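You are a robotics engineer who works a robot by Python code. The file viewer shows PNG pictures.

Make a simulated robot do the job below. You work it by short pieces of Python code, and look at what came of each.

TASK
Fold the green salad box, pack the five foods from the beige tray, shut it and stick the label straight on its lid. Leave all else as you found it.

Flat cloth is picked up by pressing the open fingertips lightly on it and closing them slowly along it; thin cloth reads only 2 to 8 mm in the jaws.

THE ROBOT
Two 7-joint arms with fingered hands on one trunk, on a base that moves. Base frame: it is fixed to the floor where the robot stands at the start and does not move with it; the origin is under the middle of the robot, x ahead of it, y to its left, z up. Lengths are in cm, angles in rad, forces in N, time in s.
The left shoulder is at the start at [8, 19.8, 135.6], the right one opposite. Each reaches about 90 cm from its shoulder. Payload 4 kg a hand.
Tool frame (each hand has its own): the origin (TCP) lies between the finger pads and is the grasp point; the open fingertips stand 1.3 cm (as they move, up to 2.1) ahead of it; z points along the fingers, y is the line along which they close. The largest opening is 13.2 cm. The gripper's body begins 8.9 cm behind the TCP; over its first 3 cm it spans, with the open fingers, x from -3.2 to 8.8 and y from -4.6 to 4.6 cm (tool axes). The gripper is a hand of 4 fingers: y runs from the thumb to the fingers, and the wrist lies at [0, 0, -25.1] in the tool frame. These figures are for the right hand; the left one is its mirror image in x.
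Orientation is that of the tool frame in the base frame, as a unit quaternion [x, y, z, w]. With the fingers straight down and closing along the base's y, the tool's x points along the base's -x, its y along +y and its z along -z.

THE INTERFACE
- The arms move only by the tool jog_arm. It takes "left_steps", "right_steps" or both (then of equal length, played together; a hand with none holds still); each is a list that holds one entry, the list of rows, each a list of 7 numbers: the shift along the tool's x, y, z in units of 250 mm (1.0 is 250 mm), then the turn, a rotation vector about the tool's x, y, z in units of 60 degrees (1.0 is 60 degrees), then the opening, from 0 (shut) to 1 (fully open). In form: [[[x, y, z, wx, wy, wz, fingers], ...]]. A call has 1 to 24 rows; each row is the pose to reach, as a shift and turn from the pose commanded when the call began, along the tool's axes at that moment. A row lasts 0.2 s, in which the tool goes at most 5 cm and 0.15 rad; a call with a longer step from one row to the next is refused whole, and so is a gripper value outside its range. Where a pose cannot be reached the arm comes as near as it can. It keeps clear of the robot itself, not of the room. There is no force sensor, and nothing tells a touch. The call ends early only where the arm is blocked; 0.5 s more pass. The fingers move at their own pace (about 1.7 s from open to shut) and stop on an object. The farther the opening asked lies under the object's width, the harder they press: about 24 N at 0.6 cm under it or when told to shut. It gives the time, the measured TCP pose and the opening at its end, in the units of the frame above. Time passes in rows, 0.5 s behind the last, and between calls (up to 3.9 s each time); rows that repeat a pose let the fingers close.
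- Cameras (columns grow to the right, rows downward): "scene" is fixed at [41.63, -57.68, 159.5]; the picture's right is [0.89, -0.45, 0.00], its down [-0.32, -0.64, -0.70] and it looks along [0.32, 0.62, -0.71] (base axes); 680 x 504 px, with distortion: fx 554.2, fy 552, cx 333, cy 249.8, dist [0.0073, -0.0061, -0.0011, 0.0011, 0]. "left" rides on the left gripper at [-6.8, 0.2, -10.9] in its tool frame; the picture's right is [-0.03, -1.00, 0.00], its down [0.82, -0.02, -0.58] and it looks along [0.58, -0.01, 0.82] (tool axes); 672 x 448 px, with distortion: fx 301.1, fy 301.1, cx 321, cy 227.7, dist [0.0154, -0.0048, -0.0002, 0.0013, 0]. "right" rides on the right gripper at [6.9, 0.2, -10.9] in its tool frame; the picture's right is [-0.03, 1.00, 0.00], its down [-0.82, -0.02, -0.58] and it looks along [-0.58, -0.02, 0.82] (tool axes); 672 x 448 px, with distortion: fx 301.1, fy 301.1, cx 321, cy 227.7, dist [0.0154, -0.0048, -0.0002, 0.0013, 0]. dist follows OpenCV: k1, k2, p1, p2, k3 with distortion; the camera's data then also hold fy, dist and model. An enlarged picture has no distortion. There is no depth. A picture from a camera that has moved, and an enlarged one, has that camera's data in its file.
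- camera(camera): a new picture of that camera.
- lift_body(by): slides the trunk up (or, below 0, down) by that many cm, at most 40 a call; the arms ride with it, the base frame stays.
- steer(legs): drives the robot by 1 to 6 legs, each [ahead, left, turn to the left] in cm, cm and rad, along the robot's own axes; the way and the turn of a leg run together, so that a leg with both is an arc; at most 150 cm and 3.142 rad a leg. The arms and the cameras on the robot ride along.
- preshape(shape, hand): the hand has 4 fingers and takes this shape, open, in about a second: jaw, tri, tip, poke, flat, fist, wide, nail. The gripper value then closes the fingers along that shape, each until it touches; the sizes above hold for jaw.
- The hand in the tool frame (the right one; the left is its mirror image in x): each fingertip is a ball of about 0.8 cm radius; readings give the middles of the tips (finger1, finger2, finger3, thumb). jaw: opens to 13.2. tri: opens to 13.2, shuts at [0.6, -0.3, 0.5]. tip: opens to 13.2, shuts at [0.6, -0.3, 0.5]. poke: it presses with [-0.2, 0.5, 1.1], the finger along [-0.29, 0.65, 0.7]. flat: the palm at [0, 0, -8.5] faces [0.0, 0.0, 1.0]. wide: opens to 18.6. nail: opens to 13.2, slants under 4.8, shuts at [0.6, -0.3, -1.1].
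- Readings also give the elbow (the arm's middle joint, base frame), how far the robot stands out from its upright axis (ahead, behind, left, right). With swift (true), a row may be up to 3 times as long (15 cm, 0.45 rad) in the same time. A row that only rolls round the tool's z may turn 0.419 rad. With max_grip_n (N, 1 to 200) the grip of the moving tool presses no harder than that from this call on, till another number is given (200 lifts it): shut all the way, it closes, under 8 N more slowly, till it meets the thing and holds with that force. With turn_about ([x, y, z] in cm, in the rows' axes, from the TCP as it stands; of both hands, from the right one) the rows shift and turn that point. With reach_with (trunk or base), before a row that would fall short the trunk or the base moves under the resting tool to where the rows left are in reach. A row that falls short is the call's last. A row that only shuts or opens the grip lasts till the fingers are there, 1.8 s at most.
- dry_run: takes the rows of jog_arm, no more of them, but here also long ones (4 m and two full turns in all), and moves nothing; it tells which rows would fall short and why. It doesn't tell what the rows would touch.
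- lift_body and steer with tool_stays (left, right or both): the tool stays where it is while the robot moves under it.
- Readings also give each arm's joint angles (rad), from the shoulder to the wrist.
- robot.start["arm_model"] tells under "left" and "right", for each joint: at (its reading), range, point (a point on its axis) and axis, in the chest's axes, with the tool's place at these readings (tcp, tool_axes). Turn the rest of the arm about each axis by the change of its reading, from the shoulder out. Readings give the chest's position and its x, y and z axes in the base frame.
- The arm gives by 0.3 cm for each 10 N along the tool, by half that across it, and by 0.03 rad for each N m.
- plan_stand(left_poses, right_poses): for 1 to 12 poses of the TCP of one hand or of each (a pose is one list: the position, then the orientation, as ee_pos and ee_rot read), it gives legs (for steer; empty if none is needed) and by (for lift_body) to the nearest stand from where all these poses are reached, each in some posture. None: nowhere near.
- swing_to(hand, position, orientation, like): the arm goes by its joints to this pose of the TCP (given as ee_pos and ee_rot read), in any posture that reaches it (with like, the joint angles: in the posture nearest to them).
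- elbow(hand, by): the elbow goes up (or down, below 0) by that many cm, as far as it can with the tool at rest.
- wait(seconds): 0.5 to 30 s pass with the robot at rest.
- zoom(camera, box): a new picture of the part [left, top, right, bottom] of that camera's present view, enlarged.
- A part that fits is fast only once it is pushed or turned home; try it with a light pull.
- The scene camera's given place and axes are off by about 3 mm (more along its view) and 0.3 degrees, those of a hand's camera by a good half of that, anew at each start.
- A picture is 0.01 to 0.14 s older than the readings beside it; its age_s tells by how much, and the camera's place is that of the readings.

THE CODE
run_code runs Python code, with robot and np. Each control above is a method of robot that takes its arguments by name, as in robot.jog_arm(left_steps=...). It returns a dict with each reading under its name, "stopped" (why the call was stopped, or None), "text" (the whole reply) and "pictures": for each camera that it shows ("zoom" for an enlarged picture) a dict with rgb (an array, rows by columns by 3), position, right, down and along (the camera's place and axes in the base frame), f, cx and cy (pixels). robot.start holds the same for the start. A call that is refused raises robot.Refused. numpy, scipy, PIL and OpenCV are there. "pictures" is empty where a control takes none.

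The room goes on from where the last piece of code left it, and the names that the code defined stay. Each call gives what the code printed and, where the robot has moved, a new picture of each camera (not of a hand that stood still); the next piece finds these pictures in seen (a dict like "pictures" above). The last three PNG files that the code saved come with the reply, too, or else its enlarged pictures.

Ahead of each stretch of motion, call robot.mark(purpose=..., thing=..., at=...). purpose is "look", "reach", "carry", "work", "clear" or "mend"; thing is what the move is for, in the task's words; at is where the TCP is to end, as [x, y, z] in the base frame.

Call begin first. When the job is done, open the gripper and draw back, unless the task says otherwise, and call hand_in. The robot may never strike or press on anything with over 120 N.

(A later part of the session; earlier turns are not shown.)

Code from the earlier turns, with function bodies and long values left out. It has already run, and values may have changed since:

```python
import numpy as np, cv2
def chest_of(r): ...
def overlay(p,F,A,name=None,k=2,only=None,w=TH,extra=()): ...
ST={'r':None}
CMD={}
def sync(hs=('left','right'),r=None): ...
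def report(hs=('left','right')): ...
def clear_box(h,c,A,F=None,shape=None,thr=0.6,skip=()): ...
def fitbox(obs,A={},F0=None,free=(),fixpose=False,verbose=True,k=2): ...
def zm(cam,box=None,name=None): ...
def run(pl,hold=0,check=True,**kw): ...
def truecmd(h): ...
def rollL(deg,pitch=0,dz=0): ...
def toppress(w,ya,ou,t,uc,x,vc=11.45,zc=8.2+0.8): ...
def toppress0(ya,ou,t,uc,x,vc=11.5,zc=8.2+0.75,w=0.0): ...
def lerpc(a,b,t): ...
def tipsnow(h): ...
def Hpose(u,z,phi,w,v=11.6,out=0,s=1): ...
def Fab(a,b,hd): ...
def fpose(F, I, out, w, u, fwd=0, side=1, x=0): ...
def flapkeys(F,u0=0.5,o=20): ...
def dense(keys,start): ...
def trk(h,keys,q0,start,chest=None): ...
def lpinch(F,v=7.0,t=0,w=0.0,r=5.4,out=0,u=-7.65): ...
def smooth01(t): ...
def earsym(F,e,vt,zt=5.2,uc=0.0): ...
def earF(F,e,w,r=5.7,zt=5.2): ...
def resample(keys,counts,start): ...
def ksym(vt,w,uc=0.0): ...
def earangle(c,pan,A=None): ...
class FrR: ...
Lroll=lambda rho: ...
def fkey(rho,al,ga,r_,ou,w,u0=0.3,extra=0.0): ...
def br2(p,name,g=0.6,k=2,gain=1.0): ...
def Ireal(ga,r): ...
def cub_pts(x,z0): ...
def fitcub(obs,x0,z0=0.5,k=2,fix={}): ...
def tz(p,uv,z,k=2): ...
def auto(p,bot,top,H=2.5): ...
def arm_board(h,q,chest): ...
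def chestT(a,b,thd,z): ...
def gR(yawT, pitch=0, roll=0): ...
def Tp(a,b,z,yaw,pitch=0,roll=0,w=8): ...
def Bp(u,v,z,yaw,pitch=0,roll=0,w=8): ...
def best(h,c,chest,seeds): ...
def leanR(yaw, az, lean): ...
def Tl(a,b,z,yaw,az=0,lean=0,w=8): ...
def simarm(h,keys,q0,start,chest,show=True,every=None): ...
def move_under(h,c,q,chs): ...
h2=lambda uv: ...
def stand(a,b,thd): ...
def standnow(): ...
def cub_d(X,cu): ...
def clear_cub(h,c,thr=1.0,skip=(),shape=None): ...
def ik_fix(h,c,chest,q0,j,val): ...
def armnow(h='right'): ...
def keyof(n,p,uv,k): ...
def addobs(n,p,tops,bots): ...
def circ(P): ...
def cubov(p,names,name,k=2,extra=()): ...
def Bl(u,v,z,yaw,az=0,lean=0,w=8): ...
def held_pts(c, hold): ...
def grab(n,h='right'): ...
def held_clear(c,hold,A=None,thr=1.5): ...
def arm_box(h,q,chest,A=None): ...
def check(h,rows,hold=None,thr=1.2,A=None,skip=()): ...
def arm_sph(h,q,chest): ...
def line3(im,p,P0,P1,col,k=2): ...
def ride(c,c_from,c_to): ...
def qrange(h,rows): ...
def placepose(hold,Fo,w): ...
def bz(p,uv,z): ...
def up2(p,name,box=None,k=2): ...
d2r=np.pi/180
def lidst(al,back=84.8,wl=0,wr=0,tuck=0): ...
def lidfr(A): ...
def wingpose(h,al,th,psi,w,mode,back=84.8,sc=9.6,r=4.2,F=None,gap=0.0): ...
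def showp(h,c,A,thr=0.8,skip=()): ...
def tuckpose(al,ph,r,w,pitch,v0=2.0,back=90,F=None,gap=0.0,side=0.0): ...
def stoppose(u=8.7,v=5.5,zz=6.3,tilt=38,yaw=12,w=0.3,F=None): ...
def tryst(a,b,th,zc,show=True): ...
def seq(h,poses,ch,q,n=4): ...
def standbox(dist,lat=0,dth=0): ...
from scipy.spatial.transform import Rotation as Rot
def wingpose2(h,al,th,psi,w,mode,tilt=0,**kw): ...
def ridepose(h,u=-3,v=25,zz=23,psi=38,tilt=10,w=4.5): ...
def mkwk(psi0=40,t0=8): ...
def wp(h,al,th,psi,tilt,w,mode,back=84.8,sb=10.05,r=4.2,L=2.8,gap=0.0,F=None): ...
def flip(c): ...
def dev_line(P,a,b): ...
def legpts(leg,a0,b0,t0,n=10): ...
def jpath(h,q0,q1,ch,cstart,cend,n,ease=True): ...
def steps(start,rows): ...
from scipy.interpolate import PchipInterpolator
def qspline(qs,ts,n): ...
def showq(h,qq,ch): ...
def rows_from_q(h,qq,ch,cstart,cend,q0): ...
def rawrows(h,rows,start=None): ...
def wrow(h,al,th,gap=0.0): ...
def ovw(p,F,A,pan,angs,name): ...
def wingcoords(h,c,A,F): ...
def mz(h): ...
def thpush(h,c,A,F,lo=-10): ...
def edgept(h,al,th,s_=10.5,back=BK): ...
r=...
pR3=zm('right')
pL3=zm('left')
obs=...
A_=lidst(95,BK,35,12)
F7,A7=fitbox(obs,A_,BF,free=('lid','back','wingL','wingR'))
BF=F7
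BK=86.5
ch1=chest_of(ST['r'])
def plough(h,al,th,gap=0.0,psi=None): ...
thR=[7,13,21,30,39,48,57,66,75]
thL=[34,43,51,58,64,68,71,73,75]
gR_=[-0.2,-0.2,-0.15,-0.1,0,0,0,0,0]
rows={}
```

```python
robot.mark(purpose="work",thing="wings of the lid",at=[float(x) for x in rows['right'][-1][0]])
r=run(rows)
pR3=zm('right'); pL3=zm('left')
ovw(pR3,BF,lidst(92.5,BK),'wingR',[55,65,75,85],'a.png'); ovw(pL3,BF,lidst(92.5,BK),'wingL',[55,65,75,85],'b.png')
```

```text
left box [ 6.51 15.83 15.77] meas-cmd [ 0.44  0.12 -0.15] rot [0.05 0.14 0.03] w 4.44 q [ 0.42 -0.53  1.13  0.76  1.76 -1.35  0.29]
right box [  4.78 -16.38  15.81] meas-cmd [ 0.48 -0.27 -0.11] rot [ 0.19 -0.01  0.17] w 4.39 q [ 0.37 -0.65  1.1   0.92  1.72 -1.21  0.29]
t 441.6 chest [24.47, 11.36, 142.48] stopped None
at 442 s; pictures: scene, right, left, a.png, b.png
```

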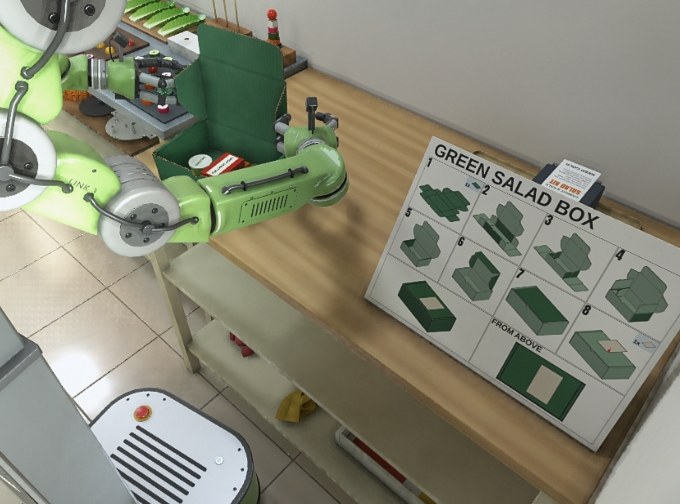

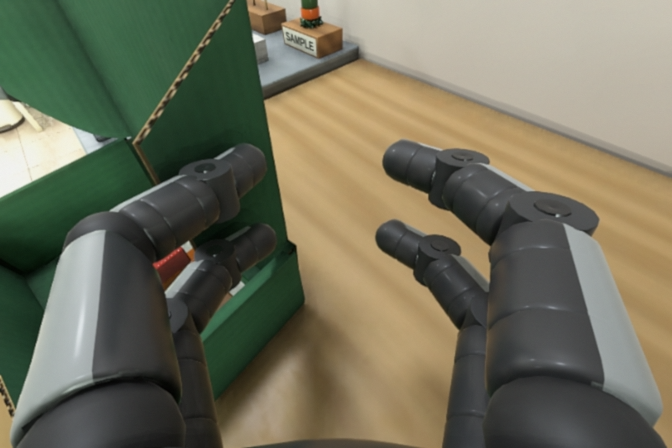

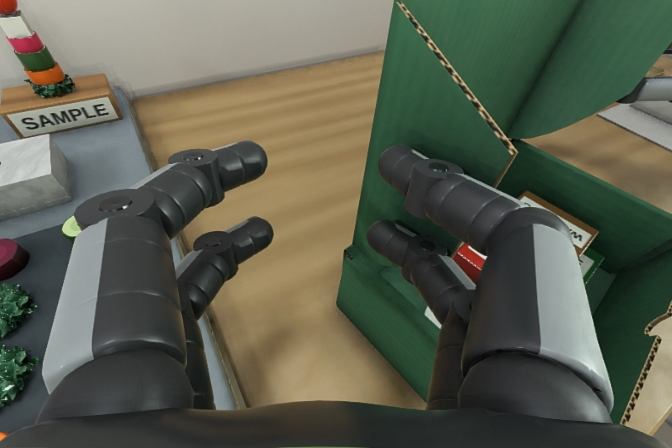

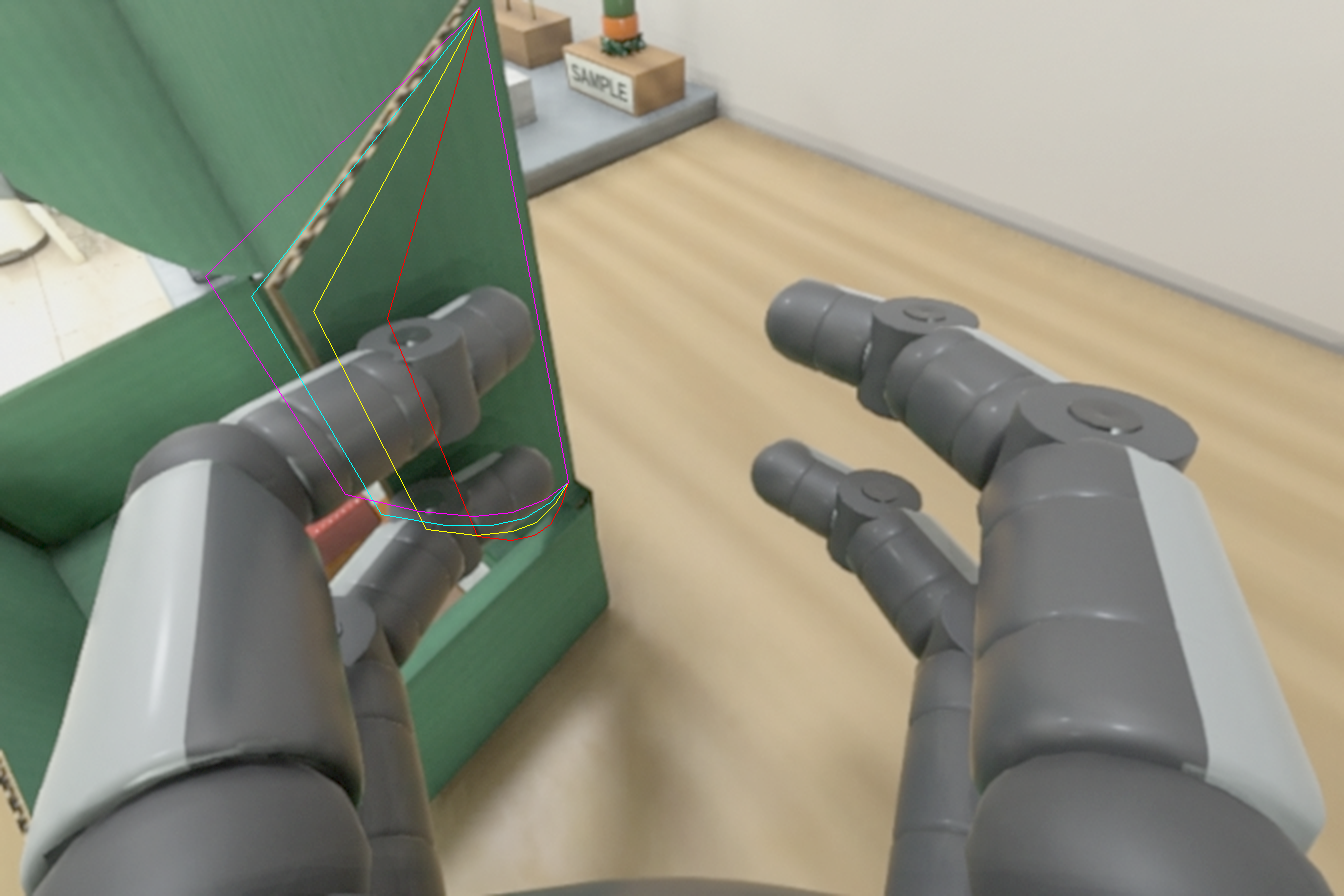

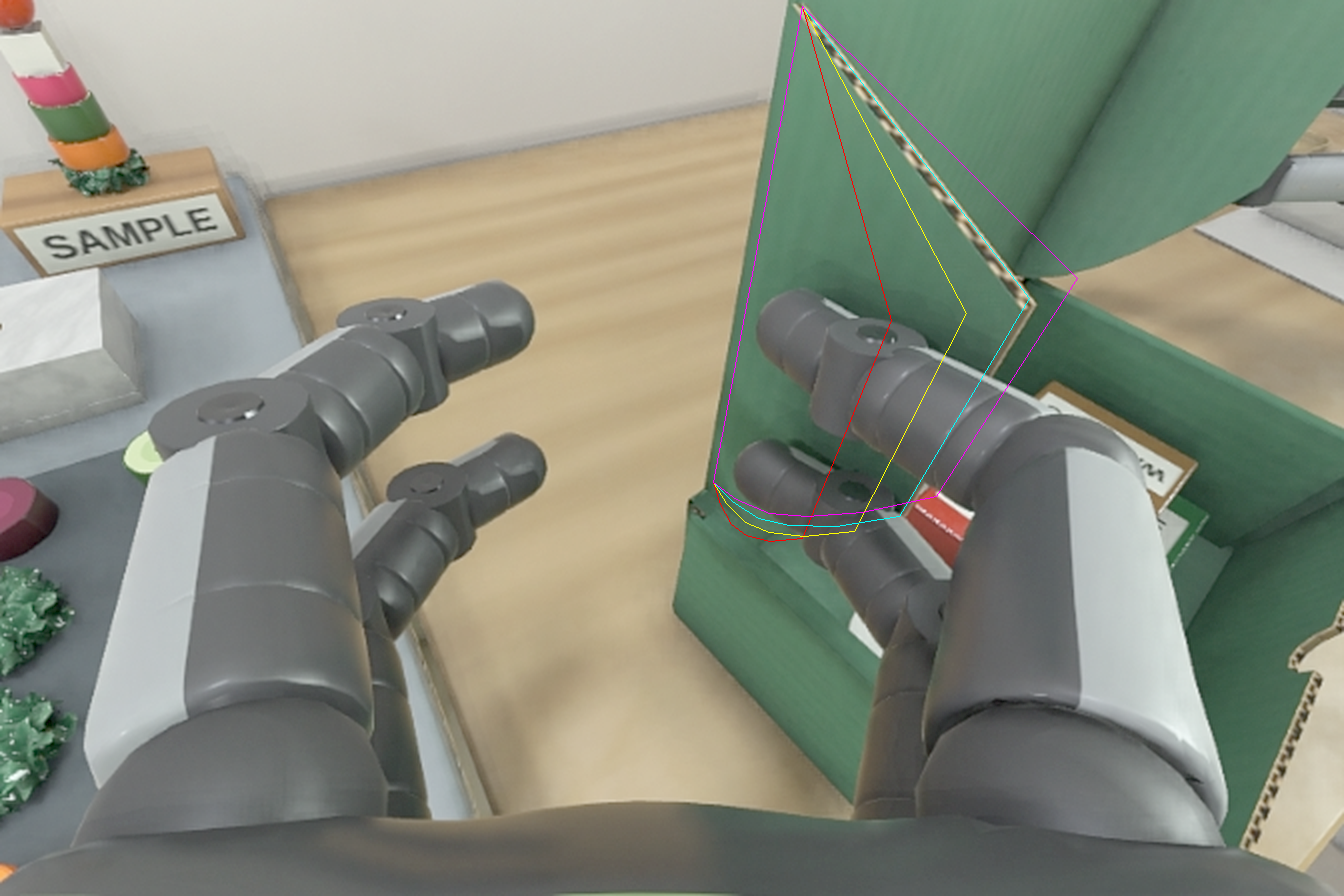

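```python
obs=[(pR3,'wingR',(27.1,-17.6,0.15),(270,288)),(pR3,'base',(7.8,-12.22,0),(608,603)),(pR3,'back',(15.1,11.3,0.3),(256,278)),(pR3,'back',(15.1,-11.83,0),(590,492)),(pR3,'wingR',(29.3,-11.3,0.15),(468,0)),
(pL3,'wingL',(27.1,17.6,0.15),(1030,306)),(pL3,'wingL',(29.3,11.3,0.15),(799,7)),(pL3,'base',(7.8,12.22,0),(673,608)),(pL3,'front',(-14.1,0,0.3),(1291,664)),(pL3,'back',(15.1,11.83,0),(691,497)),(pL3,'back',(15.1,-11.5,0.3),(1027,278))]
obs=[o_ for o_ in obs if o_[3]!=(468,0)]
F8,A8=fitbox(obs,lidst(92.5,BK,75,73),BF,free=('lid','back','wingL','wingR')); print(BF.inv(F8.o),(F8.th-BF.th)/d2r)
for h in ('right','left'):
    tc=truecmd(h); print(h,'truecmd-meas',np.round(tc[0]-mz(h)[0],2),'CMD-meas',np.round(CMD[h][0]-mz(h)[0],2))
    wingcoords(h,mz(h),A8,F8); print(thpush(h,mz(h),A8,F8)); print(np.round(ST['r'][h+'_fingertips'],2).tolist())
```

```text
pose [64.21 38.74 84.15] 31.08 deg in old frame [-0.05  0.25  0.  ] {'lid': np.float64(-1.7), 'back': np.float64(88.0), 'wingL': np.float64(75.0), 'wingR': np.float64(70.2)} res [0.04 0.15 0.38 0.4  0.14 0.15 0.13 0.31 0.26 0.26]
[-0.05  0.25  0.  ] 0.11107504921048432
right truecmd-meas [-0.17 -0.02 -0.17] CMD-meas [-0.55 -0.05  0.11]
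r upF s9.6 r3.5 n1.51|out2.6 fwd2.8  ;  s10.0 r5.7 n1.25|out3.1 fwd5.0  ;  s10.6 r9.3 n1.06|out4.1 fwd8.4
r loF s6.0 r4.2 n1.81|out3.1 fwd3.3  ;  s6.5 r6.4 n1.55|out3.6 fwd5.5  ;  s7.1 r9.9 n1.37|out4.6 fwd8.9
r upR s9.6 r1.3 n7.10|out7.1 fwd-1.1  ;  s10.1 r2.8 n8.79|out9.2 fwd-0.3  ;  s10.8 r5.3 n11.28|out12.4 fwd1.2
(70, 'mid-')
[[1.8, 3.03, 0.55], [-1.8, 2.99, 0.54], [-1.76, -3.07, 0.67], [1.8, -3.04, 0.54]]
left truecmd-meas [ 0.1  -0.06 -0.03] CMD-meas [-0.3  -0.35  0.15]
l upF s9.5 r3.2 n1.17|out1.9 fwd2.8  ;  s9.9 r5.4 n1.10|out2.5 fwd5.0  ;  s10.6 r9.0 n1.21|out3.5 fwd8.4
l loF s6.0 r3.8 n1.54|out2.5 fwd3.3  ;  s6.4 r6.1 n1.47|out3.0 fwd5.5  ;  s7.1 r9.6 n1.59|out4.0 fwd8.9
l upR s9.6 r0.6 n6.60|out6.5 fwd-1.2  ;  s10.0 r1.9 n8.41|out8.6 fwd-0.3  ;  s10.8 r4.2 n11.08|out11.8 fwd1.2
(76, 'mid-')
[[-1.79, 3.12, 0.48], [1.78, 3.13, 0.66], [1.77, -2.97, 0.51], [-1.75, -3.04, 0.44]]
at 442 s; pictures: scene
```

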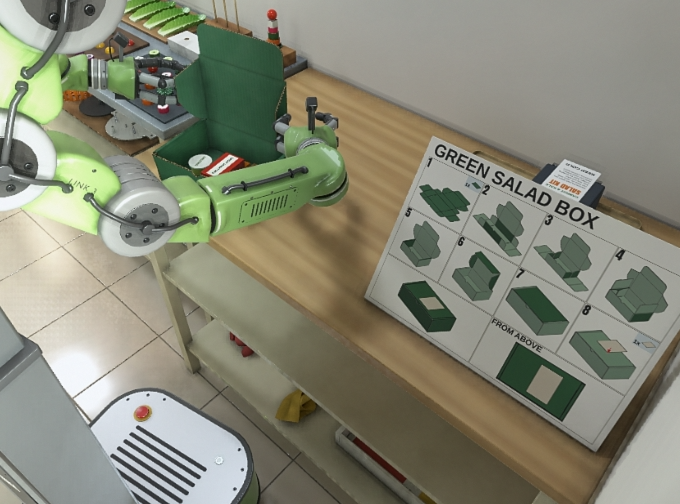

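```python
BF=F8
for h in ('left','right'):
    m=mz(h); CMD[h]=(m[0],CMD[h][1],4.5)
def wingR_(h,al,th,back):
    H,s,d=lidfr(lidst(al,back)); sg=-1 if h=='right' else 1; o=np.array([0,sg,0.])
    e=o*np.cos(th*d2r)+d*np.sin(th*d2r); n=o*np.sin(th*d2r)-d*np.cos(th*d2r)
    return np.column_stack([e,np.cross(n,e),n]),s
def rollplan(h,states,r0,s0):
    r_,s_=r0,s0; rows=[]; prev=None; log=[]
    for al,th,psi,tl,w,bk in states:
        c=wp(h,al,th,psi,tl,w,'face',back=bk,sb=s_,r=r_)
        Wm,s=wingR_(h,al,th,bk); Rrel=Wm.T@BF.R.T@c[1]
        if prev is not None:
            om=Rot.from_matrix(Rrel@prev.T).as_rotvec(); dl=Wm@np.cross(om,[0,0,0.8])
            r_+=dl@Wm[:,0]; s_+=dl@s
            c=wp(h,al,th,psi,tl,w,'face',back=bk,sb=s_,r=r_)
        prev=Rrel; rows.append(c); log.append((round(r_,2),round(s_,2)))
    return rows,log
key=np.array([[93.5,76,50,13,4.5,88],[93,90,46,13,4.5,88],[90,103,41,14,4.5,88.5],[80,106,34,17,4.5,89.5],[65,107,23,21,4.5,90],[53,108,12,25,4.3,90],[45,108,0,27,4.0,90],[43,108,-14,27,3.4,90],[43,108,-27,26,2.6,90]])
tt=np.array([0,2,4,6,8.5,10.5,12.5,14.5,16.5])
states=[tuple(PchipInterpolator(tt,key,axis=0)(t)) for t in np.linspace(0,16.5,18)]
ch1=chest_of(ST['r']); RW={}
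for h,r0 in (('right',3.45),('left',3.25)):
    rows,log=rollplan(h,states,r0,9.55); RW[h]=(rows,log)
    print(h,'start off',np.round(BF.R.T@(rows[0][0]-CMD[h][0]),2),steps(CMD[h],rows),log[::3],log[-1])
    qs,es=seq(h,rows,ch1,np.array(ST['r'][h+'_joint angles']),1); print('  J2',np.round(qs[::2,1],2),'J6',np.round(qs[::2,5],2),es.max(),[arm_board(h,q,ch1)[0] for q in qs[::2]] if h=='right' else '')
for c,st_ in zip(RW['right'][0],states): print(np.round(st_,0),end=' '); showp('right',c,lidst(st_[0],st_[5],st_[1],st_[1]),thr=1.0)
```

```text
right start off [-0.41  0.77 -0.01] [0.88 0.14] [(3.45, 9.55), (np.float64(3.07), np.float64(9.55)), (np.float64(2.82), np.float64(9.6)), (np.float64(2.62), np.float64(9.66)), (np.float64(2.38), np.float64(9.73)), (np.float64(2.1), np.float64(9.74))] (np.float64(1.93), np.float64(9.73))
  J2 [-0.68 -0.63 -0.56 -0.49 -0.42 -0.37 -0.36 -0.32 -0.25] J6 [-1.16 -1.24 -1.34 -1.48 -1.63 -1.74 -1.82 -1.91 -2.04] 0.000388192098686224 [10.4, 9.5, 8.4, 6.8, 5.2, 4.5, 4.6, 5.3, 6.9]
left start off [-0.22 -0.2   0.02] [0.7  0.14] [(3.25, 9.55), (np.float64(2.87), np.float64(9.55)), (np.float64(2.62), np.float64(9.6)), (np.float64(2.42), np.float64(9.66)), (np.float64(2.18), np.float64(9.73)), (np.float64(1.9), np.float64(9.74))] (np.float64(1.73), np.float64(9.73))
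  J2 [-0.55 -0.49 -0.42 -0.35 -0.27 -0.22 -0.21 -0.17 -0.11] J6 [-1.33 -1.4  -1.5  -1.64 -1.78 -1.89 -1.96 -2.05 -2.16] 0.0004132675368256338 
[94. 76. 50. 13.  4. 88.] r [  6.56 -15.67  15.6 ] w 4.5 wrist [-11.8 -31.4  22.4] {'wingR': (-0.2, 'mid-')}
[93. 83. 48. 13.  4. 88.] r [  6.56 -15.22  15.6 ] w 4.5 wrist [-11.3 -31.5  22.3] {'wingR': (0.0, 'tip-')}
[93. 90. 46. 13.  4. 88.] r [  6.6  -14.79  15.58] w 4.5 wrist [-10.7 -31.7  22.2] {'wingR': (0.0, 'tip-')}
[92. 97. 44. 13.  4. 88.] r [  6.59 -14.34  15.56] w 4.5 wrist [-10.1 -31.9  21.9] {'wingR': (-0.0, 'tip-')}
[ 90. 103.  41.  14.   4.  88.] r [  6.48 -13.98  15.54] w 4.5 wrist [ -9.6 -32.3  21.6] {'wingR': (0.0, 'tip-')}
[ 87. 105.  38.  15.   4.  89.] r [  6.09 -13.82  15.48] w 4.5 wrist [ -9.3 -32.9  21.1] {'wingR': (0.0, 'tip-')}
[ 81. 106.  35.  17.   4.  89.] r [  5.45 -13.7   15.36] w 4.5 wrist [ -9.2 -33.5  20.3] {'wingR': (-0.0, 'tip-')}
[ 75. 106.  31.  18.   4.  90.] r [  4.86 -13.59  15.2 ] w 4.5 wrist [ -8.9 -34.1  19.7] {'wingR': (0.0, 'tip-')}
[ 69. 107.  27.  20.   4.  90.] r [  4.25 -13.46  14.99] w 4.5 wrist [ -8.6 -34.6  19.2] {'wingR': (-0.0, 'tip-')}
[ 64. 107.  22.  21.   4.  90.] r [  3.68 -13.31  14.75] w 4.5 wrist [ -8.2 -35.   19.1] {'wingR': (-0.0, 'tip-')}
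[ 57. 108.  17.  24.   4.  90.] r [  3.07 -13.12  14.45] w 4.4 wrist [ -7.9 -35.2  19.4] {'wingR': (-0.0, 'tip-')}
[ 52. 108.  11.  25.   4.  90.] r [  2.57 -12.9   14.17] w 4.28 wrist [ -7.4 -35.2  20. ] {'wingR': (-0.0, 'tip-')}
[ 48. 108.   5.  26.   4.  90.] r [  2.16 -12.68  13.89] w 4.15 wrist [ -6.9 -35.   20.8] {'wingR': (-0.0, 'tip-')}
[ 45. 108.  -1.  27.   4.  90.] r [  1.95 -12.42  13.73] w 3.98 wrist [ -5.9 -34.8  22. ] {'wingR': (-0.0, 'tip-')}
[ 44. 108.  -8.  27.   4.  90.] r [  1.87 -12.13  13.65] w 3.71 wrist [ -4.4 -34.3  23.6] {'wingR': (0.0, 'tip-')}
[ 43. 108. -14.  27.   3.  90.] r [  1.83 -11.86  13.62] w 3.38 wrist [ -2.7 -33.5  25.5] {'wingR': (0.0, 'tip-')}
[ 43. 108. -21.  27.   3.  90.] r [  1.81 -11.63  13.58] w 3.01 wrist [ -1.  -32.6  27.1] {'wingR': (0.0, 'tip-')}
[ 43. 108. -27.  26.   3.  90.] r [  1.77 -11.46  13.5 ] w 2.6 wrist [  0.7 -31.6  28.5] {'lid': (0.66, 'tip+'), 'wingR': (0.0, 'tip-')}
at 442 s; pictures: none, as the robot has not moved
```

```python
key=np.array([[93.5,76,49,13,4.5,88],[93,90,46,13,4.5,88],[92,104,44,13,4.5,88],[91.5,116,42,13,4.5,88]])
tt=np.array([0,2,4,6.0])
states=[tuple(PchipInterpolator(tt,key,axis=0)(t)) for t in np.linspace(0,6,7)]
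rows={}
for h,r0 in (('right',3.45),('left',3.25)):
    rr,log=rollplan(h,states,r0,9.55); rows[h]=rr; RW[h]=(rr,log)
    qs,es=seq(h,rr,ch1,np.array(ST['r'][h+'_joint angles']),1); print(h,log[-1],'J2',np.round(qs[:,1],2))
robot.mark(purpose="work",thing="wings of the lid",at=[float(x) for x in rows['right'][-1][0]])
r=run(rows)
pR3=zm('right'); pL3=zm('left')
ovw(pR3,BF,lidst(91.5,88),'wingR',[90,100,110,120],'a.png'); ovw(pL3,BF,lidst(91.5,88),'wingL',[90,100,110,120],'b.png')
```

```text
right (np.float64(2.79), np.float64(9.55)) J2 [-0.66 -0.64 -0.63 -0.61 -0.6  -0.58 -0.56]
left (np.float64(2.59), np.float64(9.55)) J2 [-0.53 -0.51 -0.49 -0.48 -0.47 -0.45 -0.43]
left box [ 6.43 13.34 15.72] meas-cmd [-0.02 -0.09 -0.01] rot [-0.01  0.39  0.36] w 4.63 q [ 0.39 -0.44  1.08  0.7   1.8  -1.46  0.29]
right box [  4.58 -13.21  15.61] meas-cmd [-0.25  0.06 -0.12] rot [0.27 0.25 0.34] w 4.52 q [ 0.33 -0.56  1.07  0.86  1.77 -1.31  0.28]
t 443.5 chest [24.51, 11.39, 142.48] stopped None
at 444 s; pictures: scene, right, left, a.png, b.png
```

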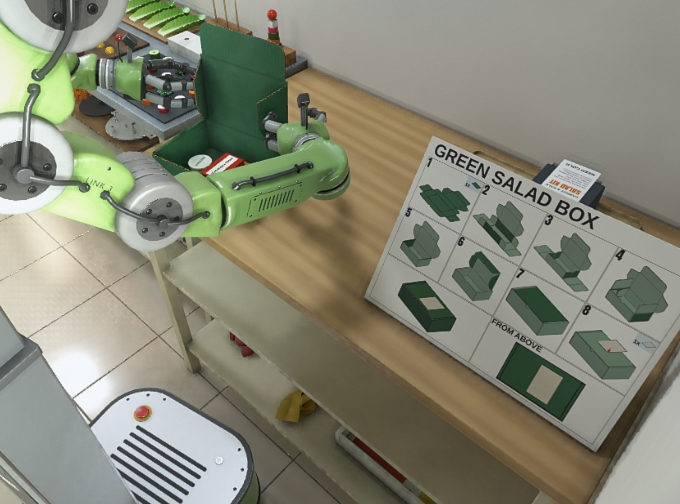

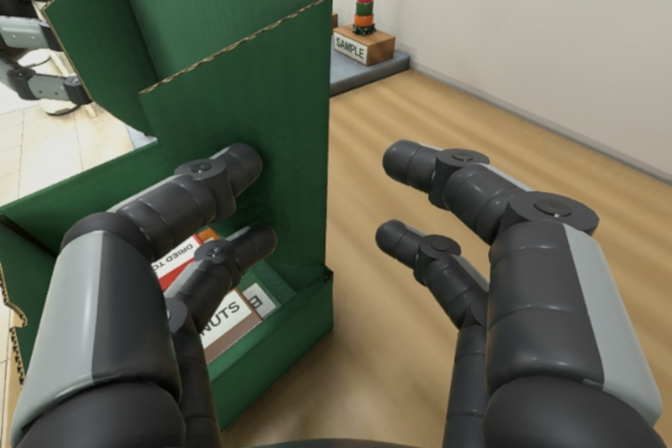

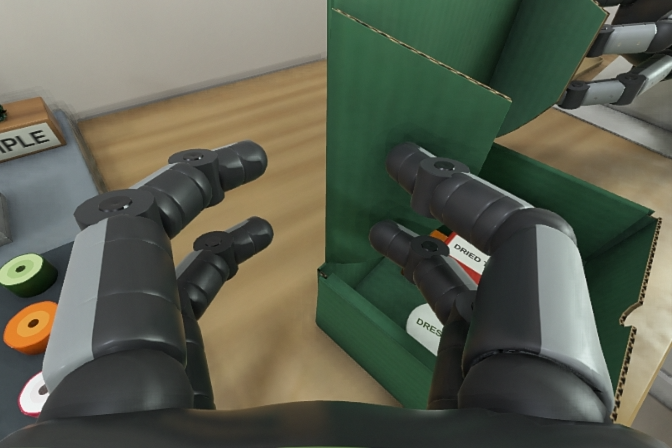

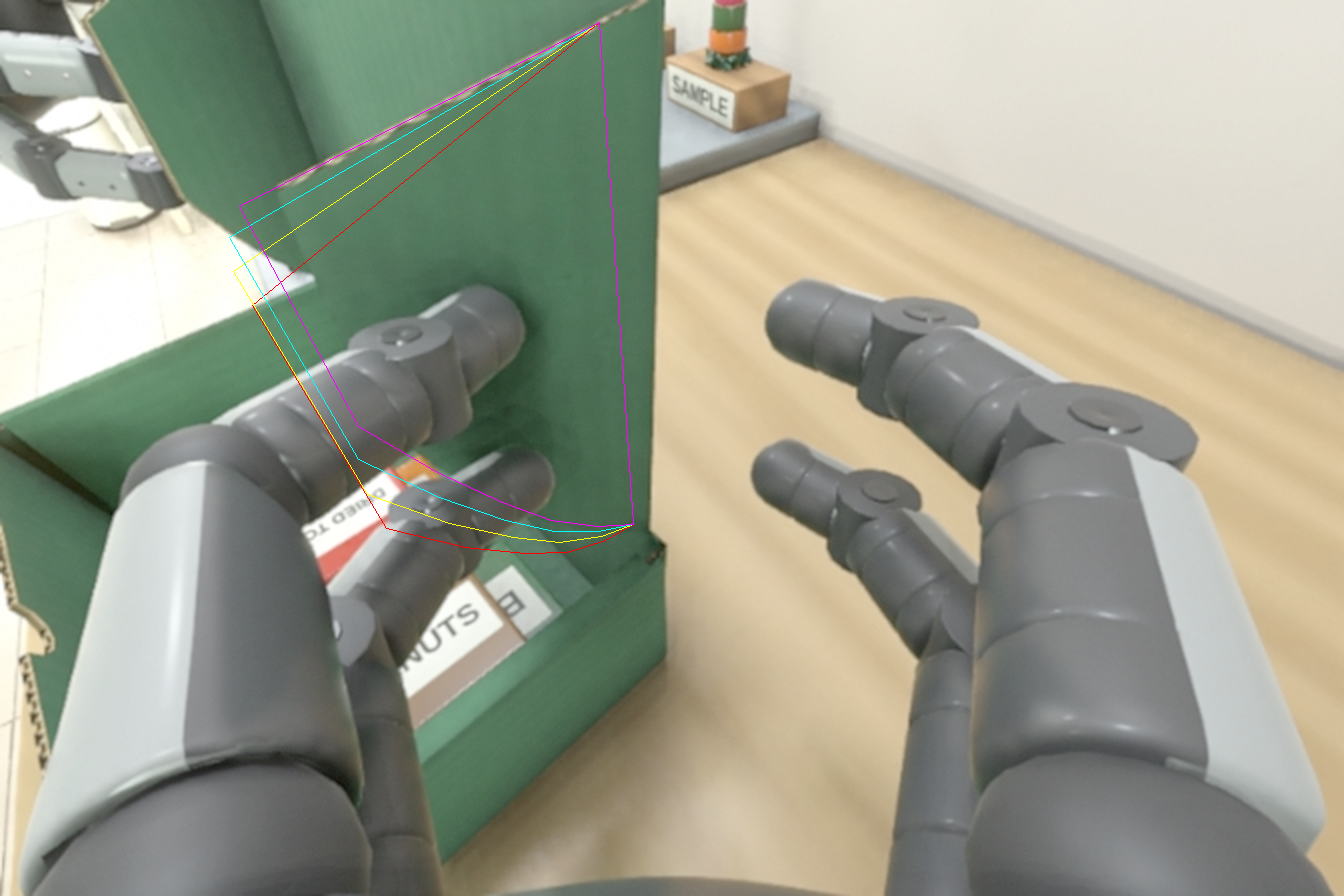

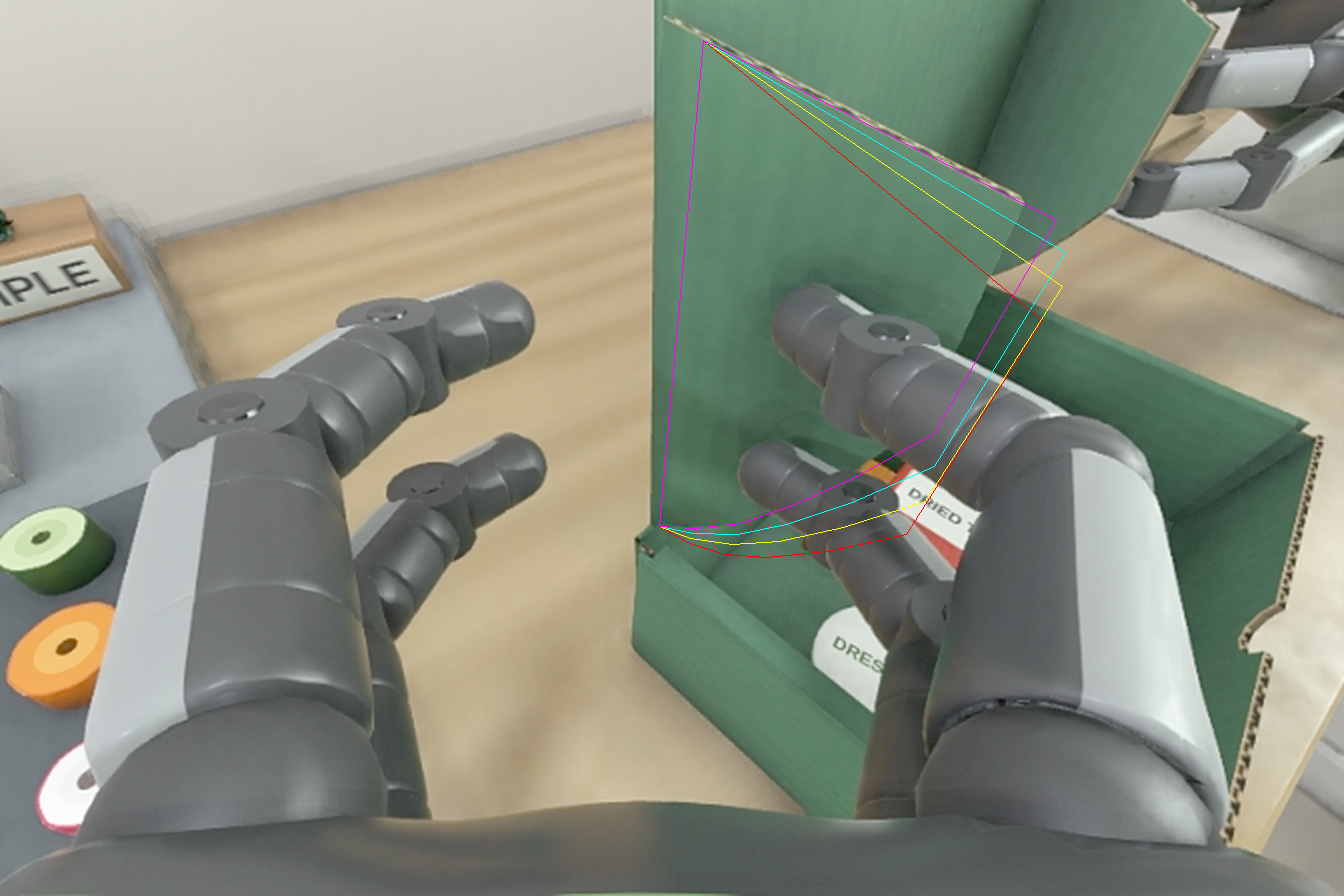

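```python
obs=[(pR3,'wingR',(27.1,-17.6,0.15),(281,184)),(pR3,'base',(7.8,-12.22,0),(666,657)),(pR3,'back',(15.1,-11.83,0),(664,545)),(pR3,'wingL',(27.1,17.6,0.15),(88,14)),(pR3,'wingL',(21.6,17.6,0.15),(184,202)),
(pL3,'wingL',(27.1,17.6,0.15),(1022,199)),(pL3,'wingL',(29.3,11.1,0.15),(666,18)),(pL3,'base',(7.8,12.22,0),(633,645)),(pL3,'front',(-14.1,0,0.3),(1240,640)),(pL3,'back',(15.1,11.83,0),(638,538)),(pL3,'front',(-15.1,-11.83,0.15),(1320,437)),(pL3,'wingR',(27.1,-17.6,0.15),(1214,24)),(pL3,'wingR',(21.6,-17.6,0.15),(1118,207))]
F9,A9=fitbox(obs,lidst(94,87,115,115),BF,free=('lid','back','wingL','wingR')); print(BF.inv(F9.o),(F9.th-BF.th)/d2r)
for h in ('right','left'): wingcoords(h,mz(h),A9,F9)
robot.mark(purpose="work",thing="wings of the lid",at=[float(x) for x in CMD['right'][0]])
r=robot.wait(seconds=21); ST['r']=r; report()
```

```text
pose [64.18 38.6  84.15] 30.51 deg in old frame [-0.11 -0.1   0.  ] {'lid': np.float64(-0.9), 'back': np.float64(86.0), 'wingL': np.float64(115.3), 'wingR': np.float64(117.3)} res [0.1  0.24 0.19 0.18 0.23 0.09 0.18 0.02 0.26 0.1  0.19 0.09 0.22]
[-0.11 -0.1   0.  ] -0.5719113983233065
r upF s9.2 r3.6 n1.24|out-0.6 fwd3.8  ;  s9.6 r5.1 n2.96|out0.3 fwd5.9  ;  s10.1 r7.3 n5.77|out1.8 fwd9.1
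r loF s5.7 r3.7 n1.93|out0.0 fwd4.1  ;  s6.1 r5.2 n3.64|out0.9 fwd6.3  ;  s6.6 r7.3 n6.46|out2.4 fwd9.5
r upR s9.5 r-2.3 n2.71|out3.5 fwd-0.8  ;  s9.9 r-2.8 n4.91|out5.7 fwd-0.2  ;  s10.6 r-3.4 n8.40|out9.0 fwd0.9
l upF s9.4 r3.4 n1.29|out-0.3 fwd3.6  ;  s9.7 r5.0 n2.91|out0.5 fwd5.7  ;  s10.3 r7.3 n5.59|out1.9 fwd9.0
l loF s5.8 r3.5 n1.98|out0.3 fwd4.0  ;  s6.2 r5.0 n3.60|out1.1 fwd6.1  ;  s6.8 r7.4 n6.28|out2.5 fwd9.4
l upR s9.6 r-2.6 n3.18|out4.0 fwd-1.0  ;  s10.0 r-2.9 n5.41|out6.1 fwd-0.3  ;  s10.7 r-3.2 n8.94|out9.4 fwd0.9
left box [ 6.42 13.33 15.75] meas-cmd [-0.03 -0.11  0.02] rot [0.11 0.28 0.34] w 4.46 q [ 0.39 -0.44  1.09  0.7   1.8  -1.45  0.29]
right box [  4.68 -13.25  15.54] meas-cmd [-0.16  0.02 -0.19] rot [0.26 0.32 0.28] w 4.43 q [ 0.33 -0.56  1.07  0.86  1.76 -1.31  0.28]
t 464.6 chest [24.47, 11.37, 142.48] stopped None
at 465 s; pictures: scene
```

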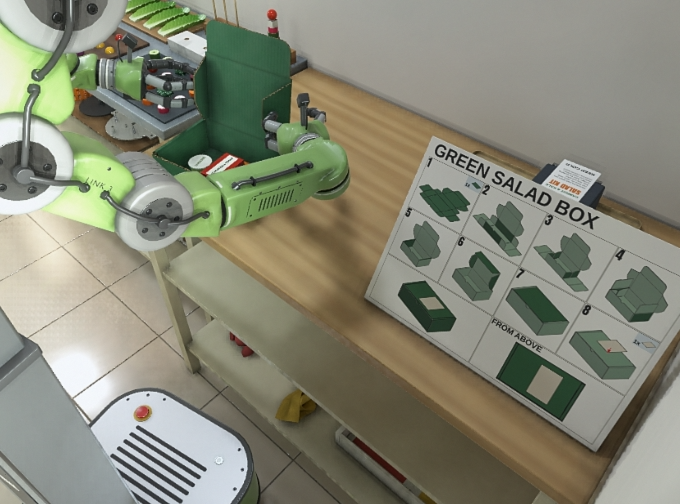

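```python
pR3=zm('right'); pL3=zm('left')
ovw(pR3,F9,lidst(102,85),'wingR',[90,100,110,120],'a.png'); ovw(pL3,F9,lidst(102,85),'wingL',[90,100,110,120],'b.png')
```

```text
at 465 s; pictures: a.png, b.png
```

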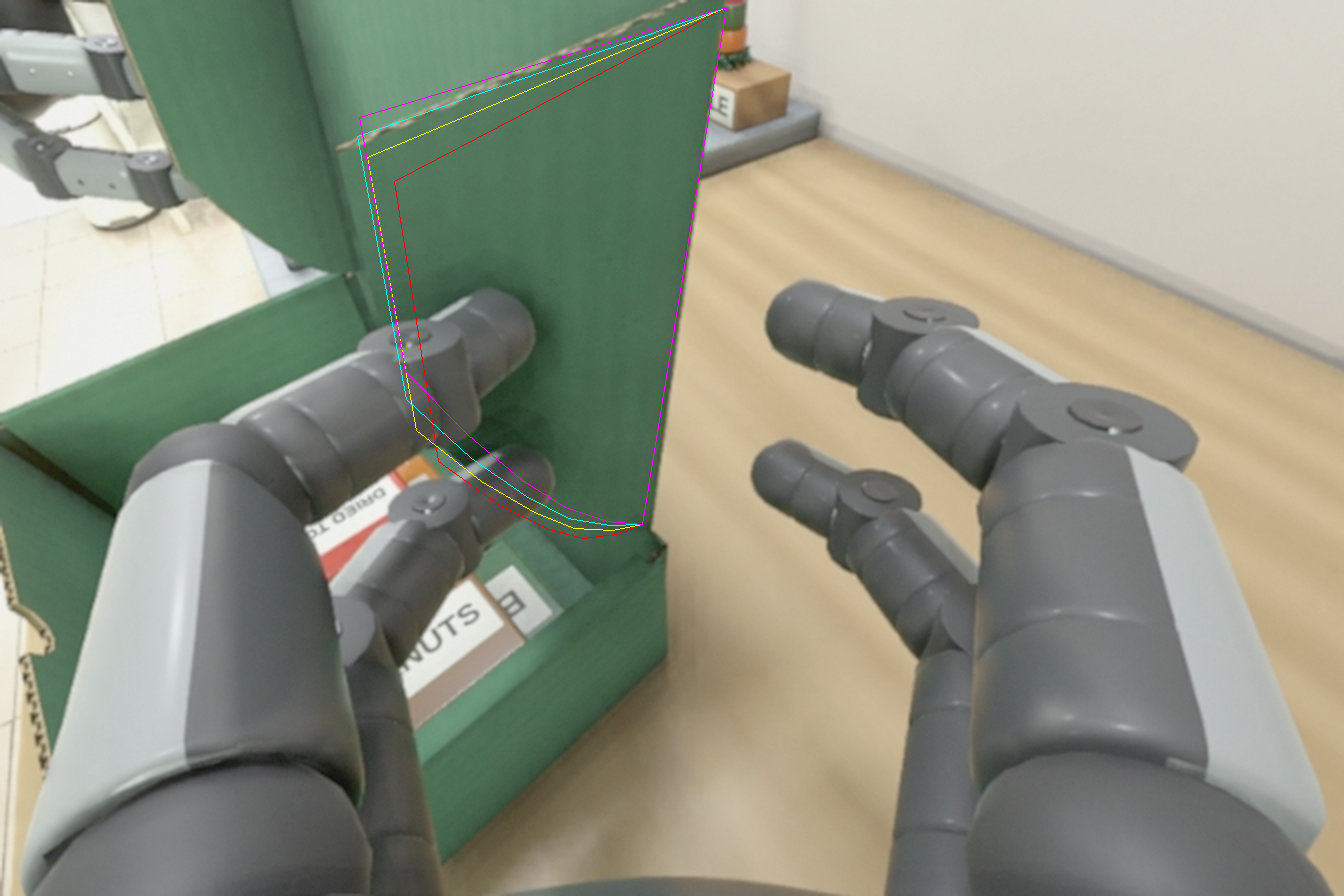

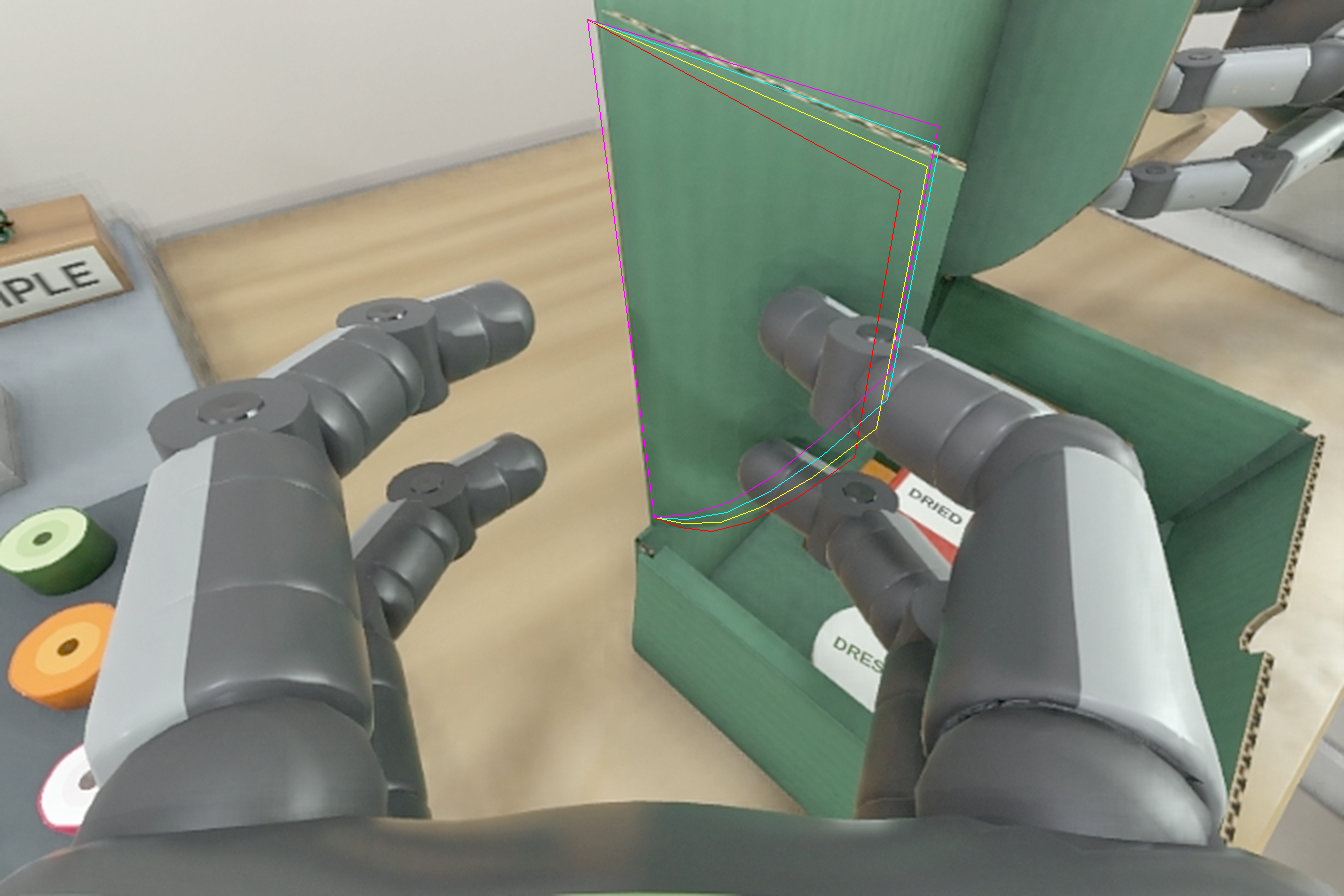

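```python
BF=F9
rows={}
for h in ('left','right'):
    c=CMD[h]; sg=-1 if h=='right' else 1; ov=BF.R[:,1]*sg
    rows[h]=[(c[0]+ov*g,c[1],4.5) for g in (0.7,1.7,2.7,3.4)]
robot.mark(purpose="clear",thing="wings of the lid",at=[float(x) for x in rows['right'][-1][0]])
r=run(rows)
pR3=zm('right'); pL3=zm('left')
ovw(pR3,F9,lidst(98,85),'wingR',[70,80,90,100],'a.png'); ovw(pL3,F9,lidst(98,85),'wingL',[70,80,90,100],'b.png')
```

```text
left box [ 6.74 16.83 15.85] meas-cmd [ 0.07 -0.    0.12] rot [0.11 0.28 0.34] w 4.46 q [ 0.47 -0.37  1.06  0.66  1.83 -1.55  0.31]
right box [  4.61 -16.64  15.47] meas-cmd [-0.01  0.02 -0.26] rot [0.19 0.31 0.35] w 4.42 q [ 0.43 -0.51  1.05  0.83  1.79 -1.43  0.3 ]
t 465.8 chest [24.51, 11.4, 142.48] stopped None
at 466 s; pictures: scene, right, left, a.png, b.png
```

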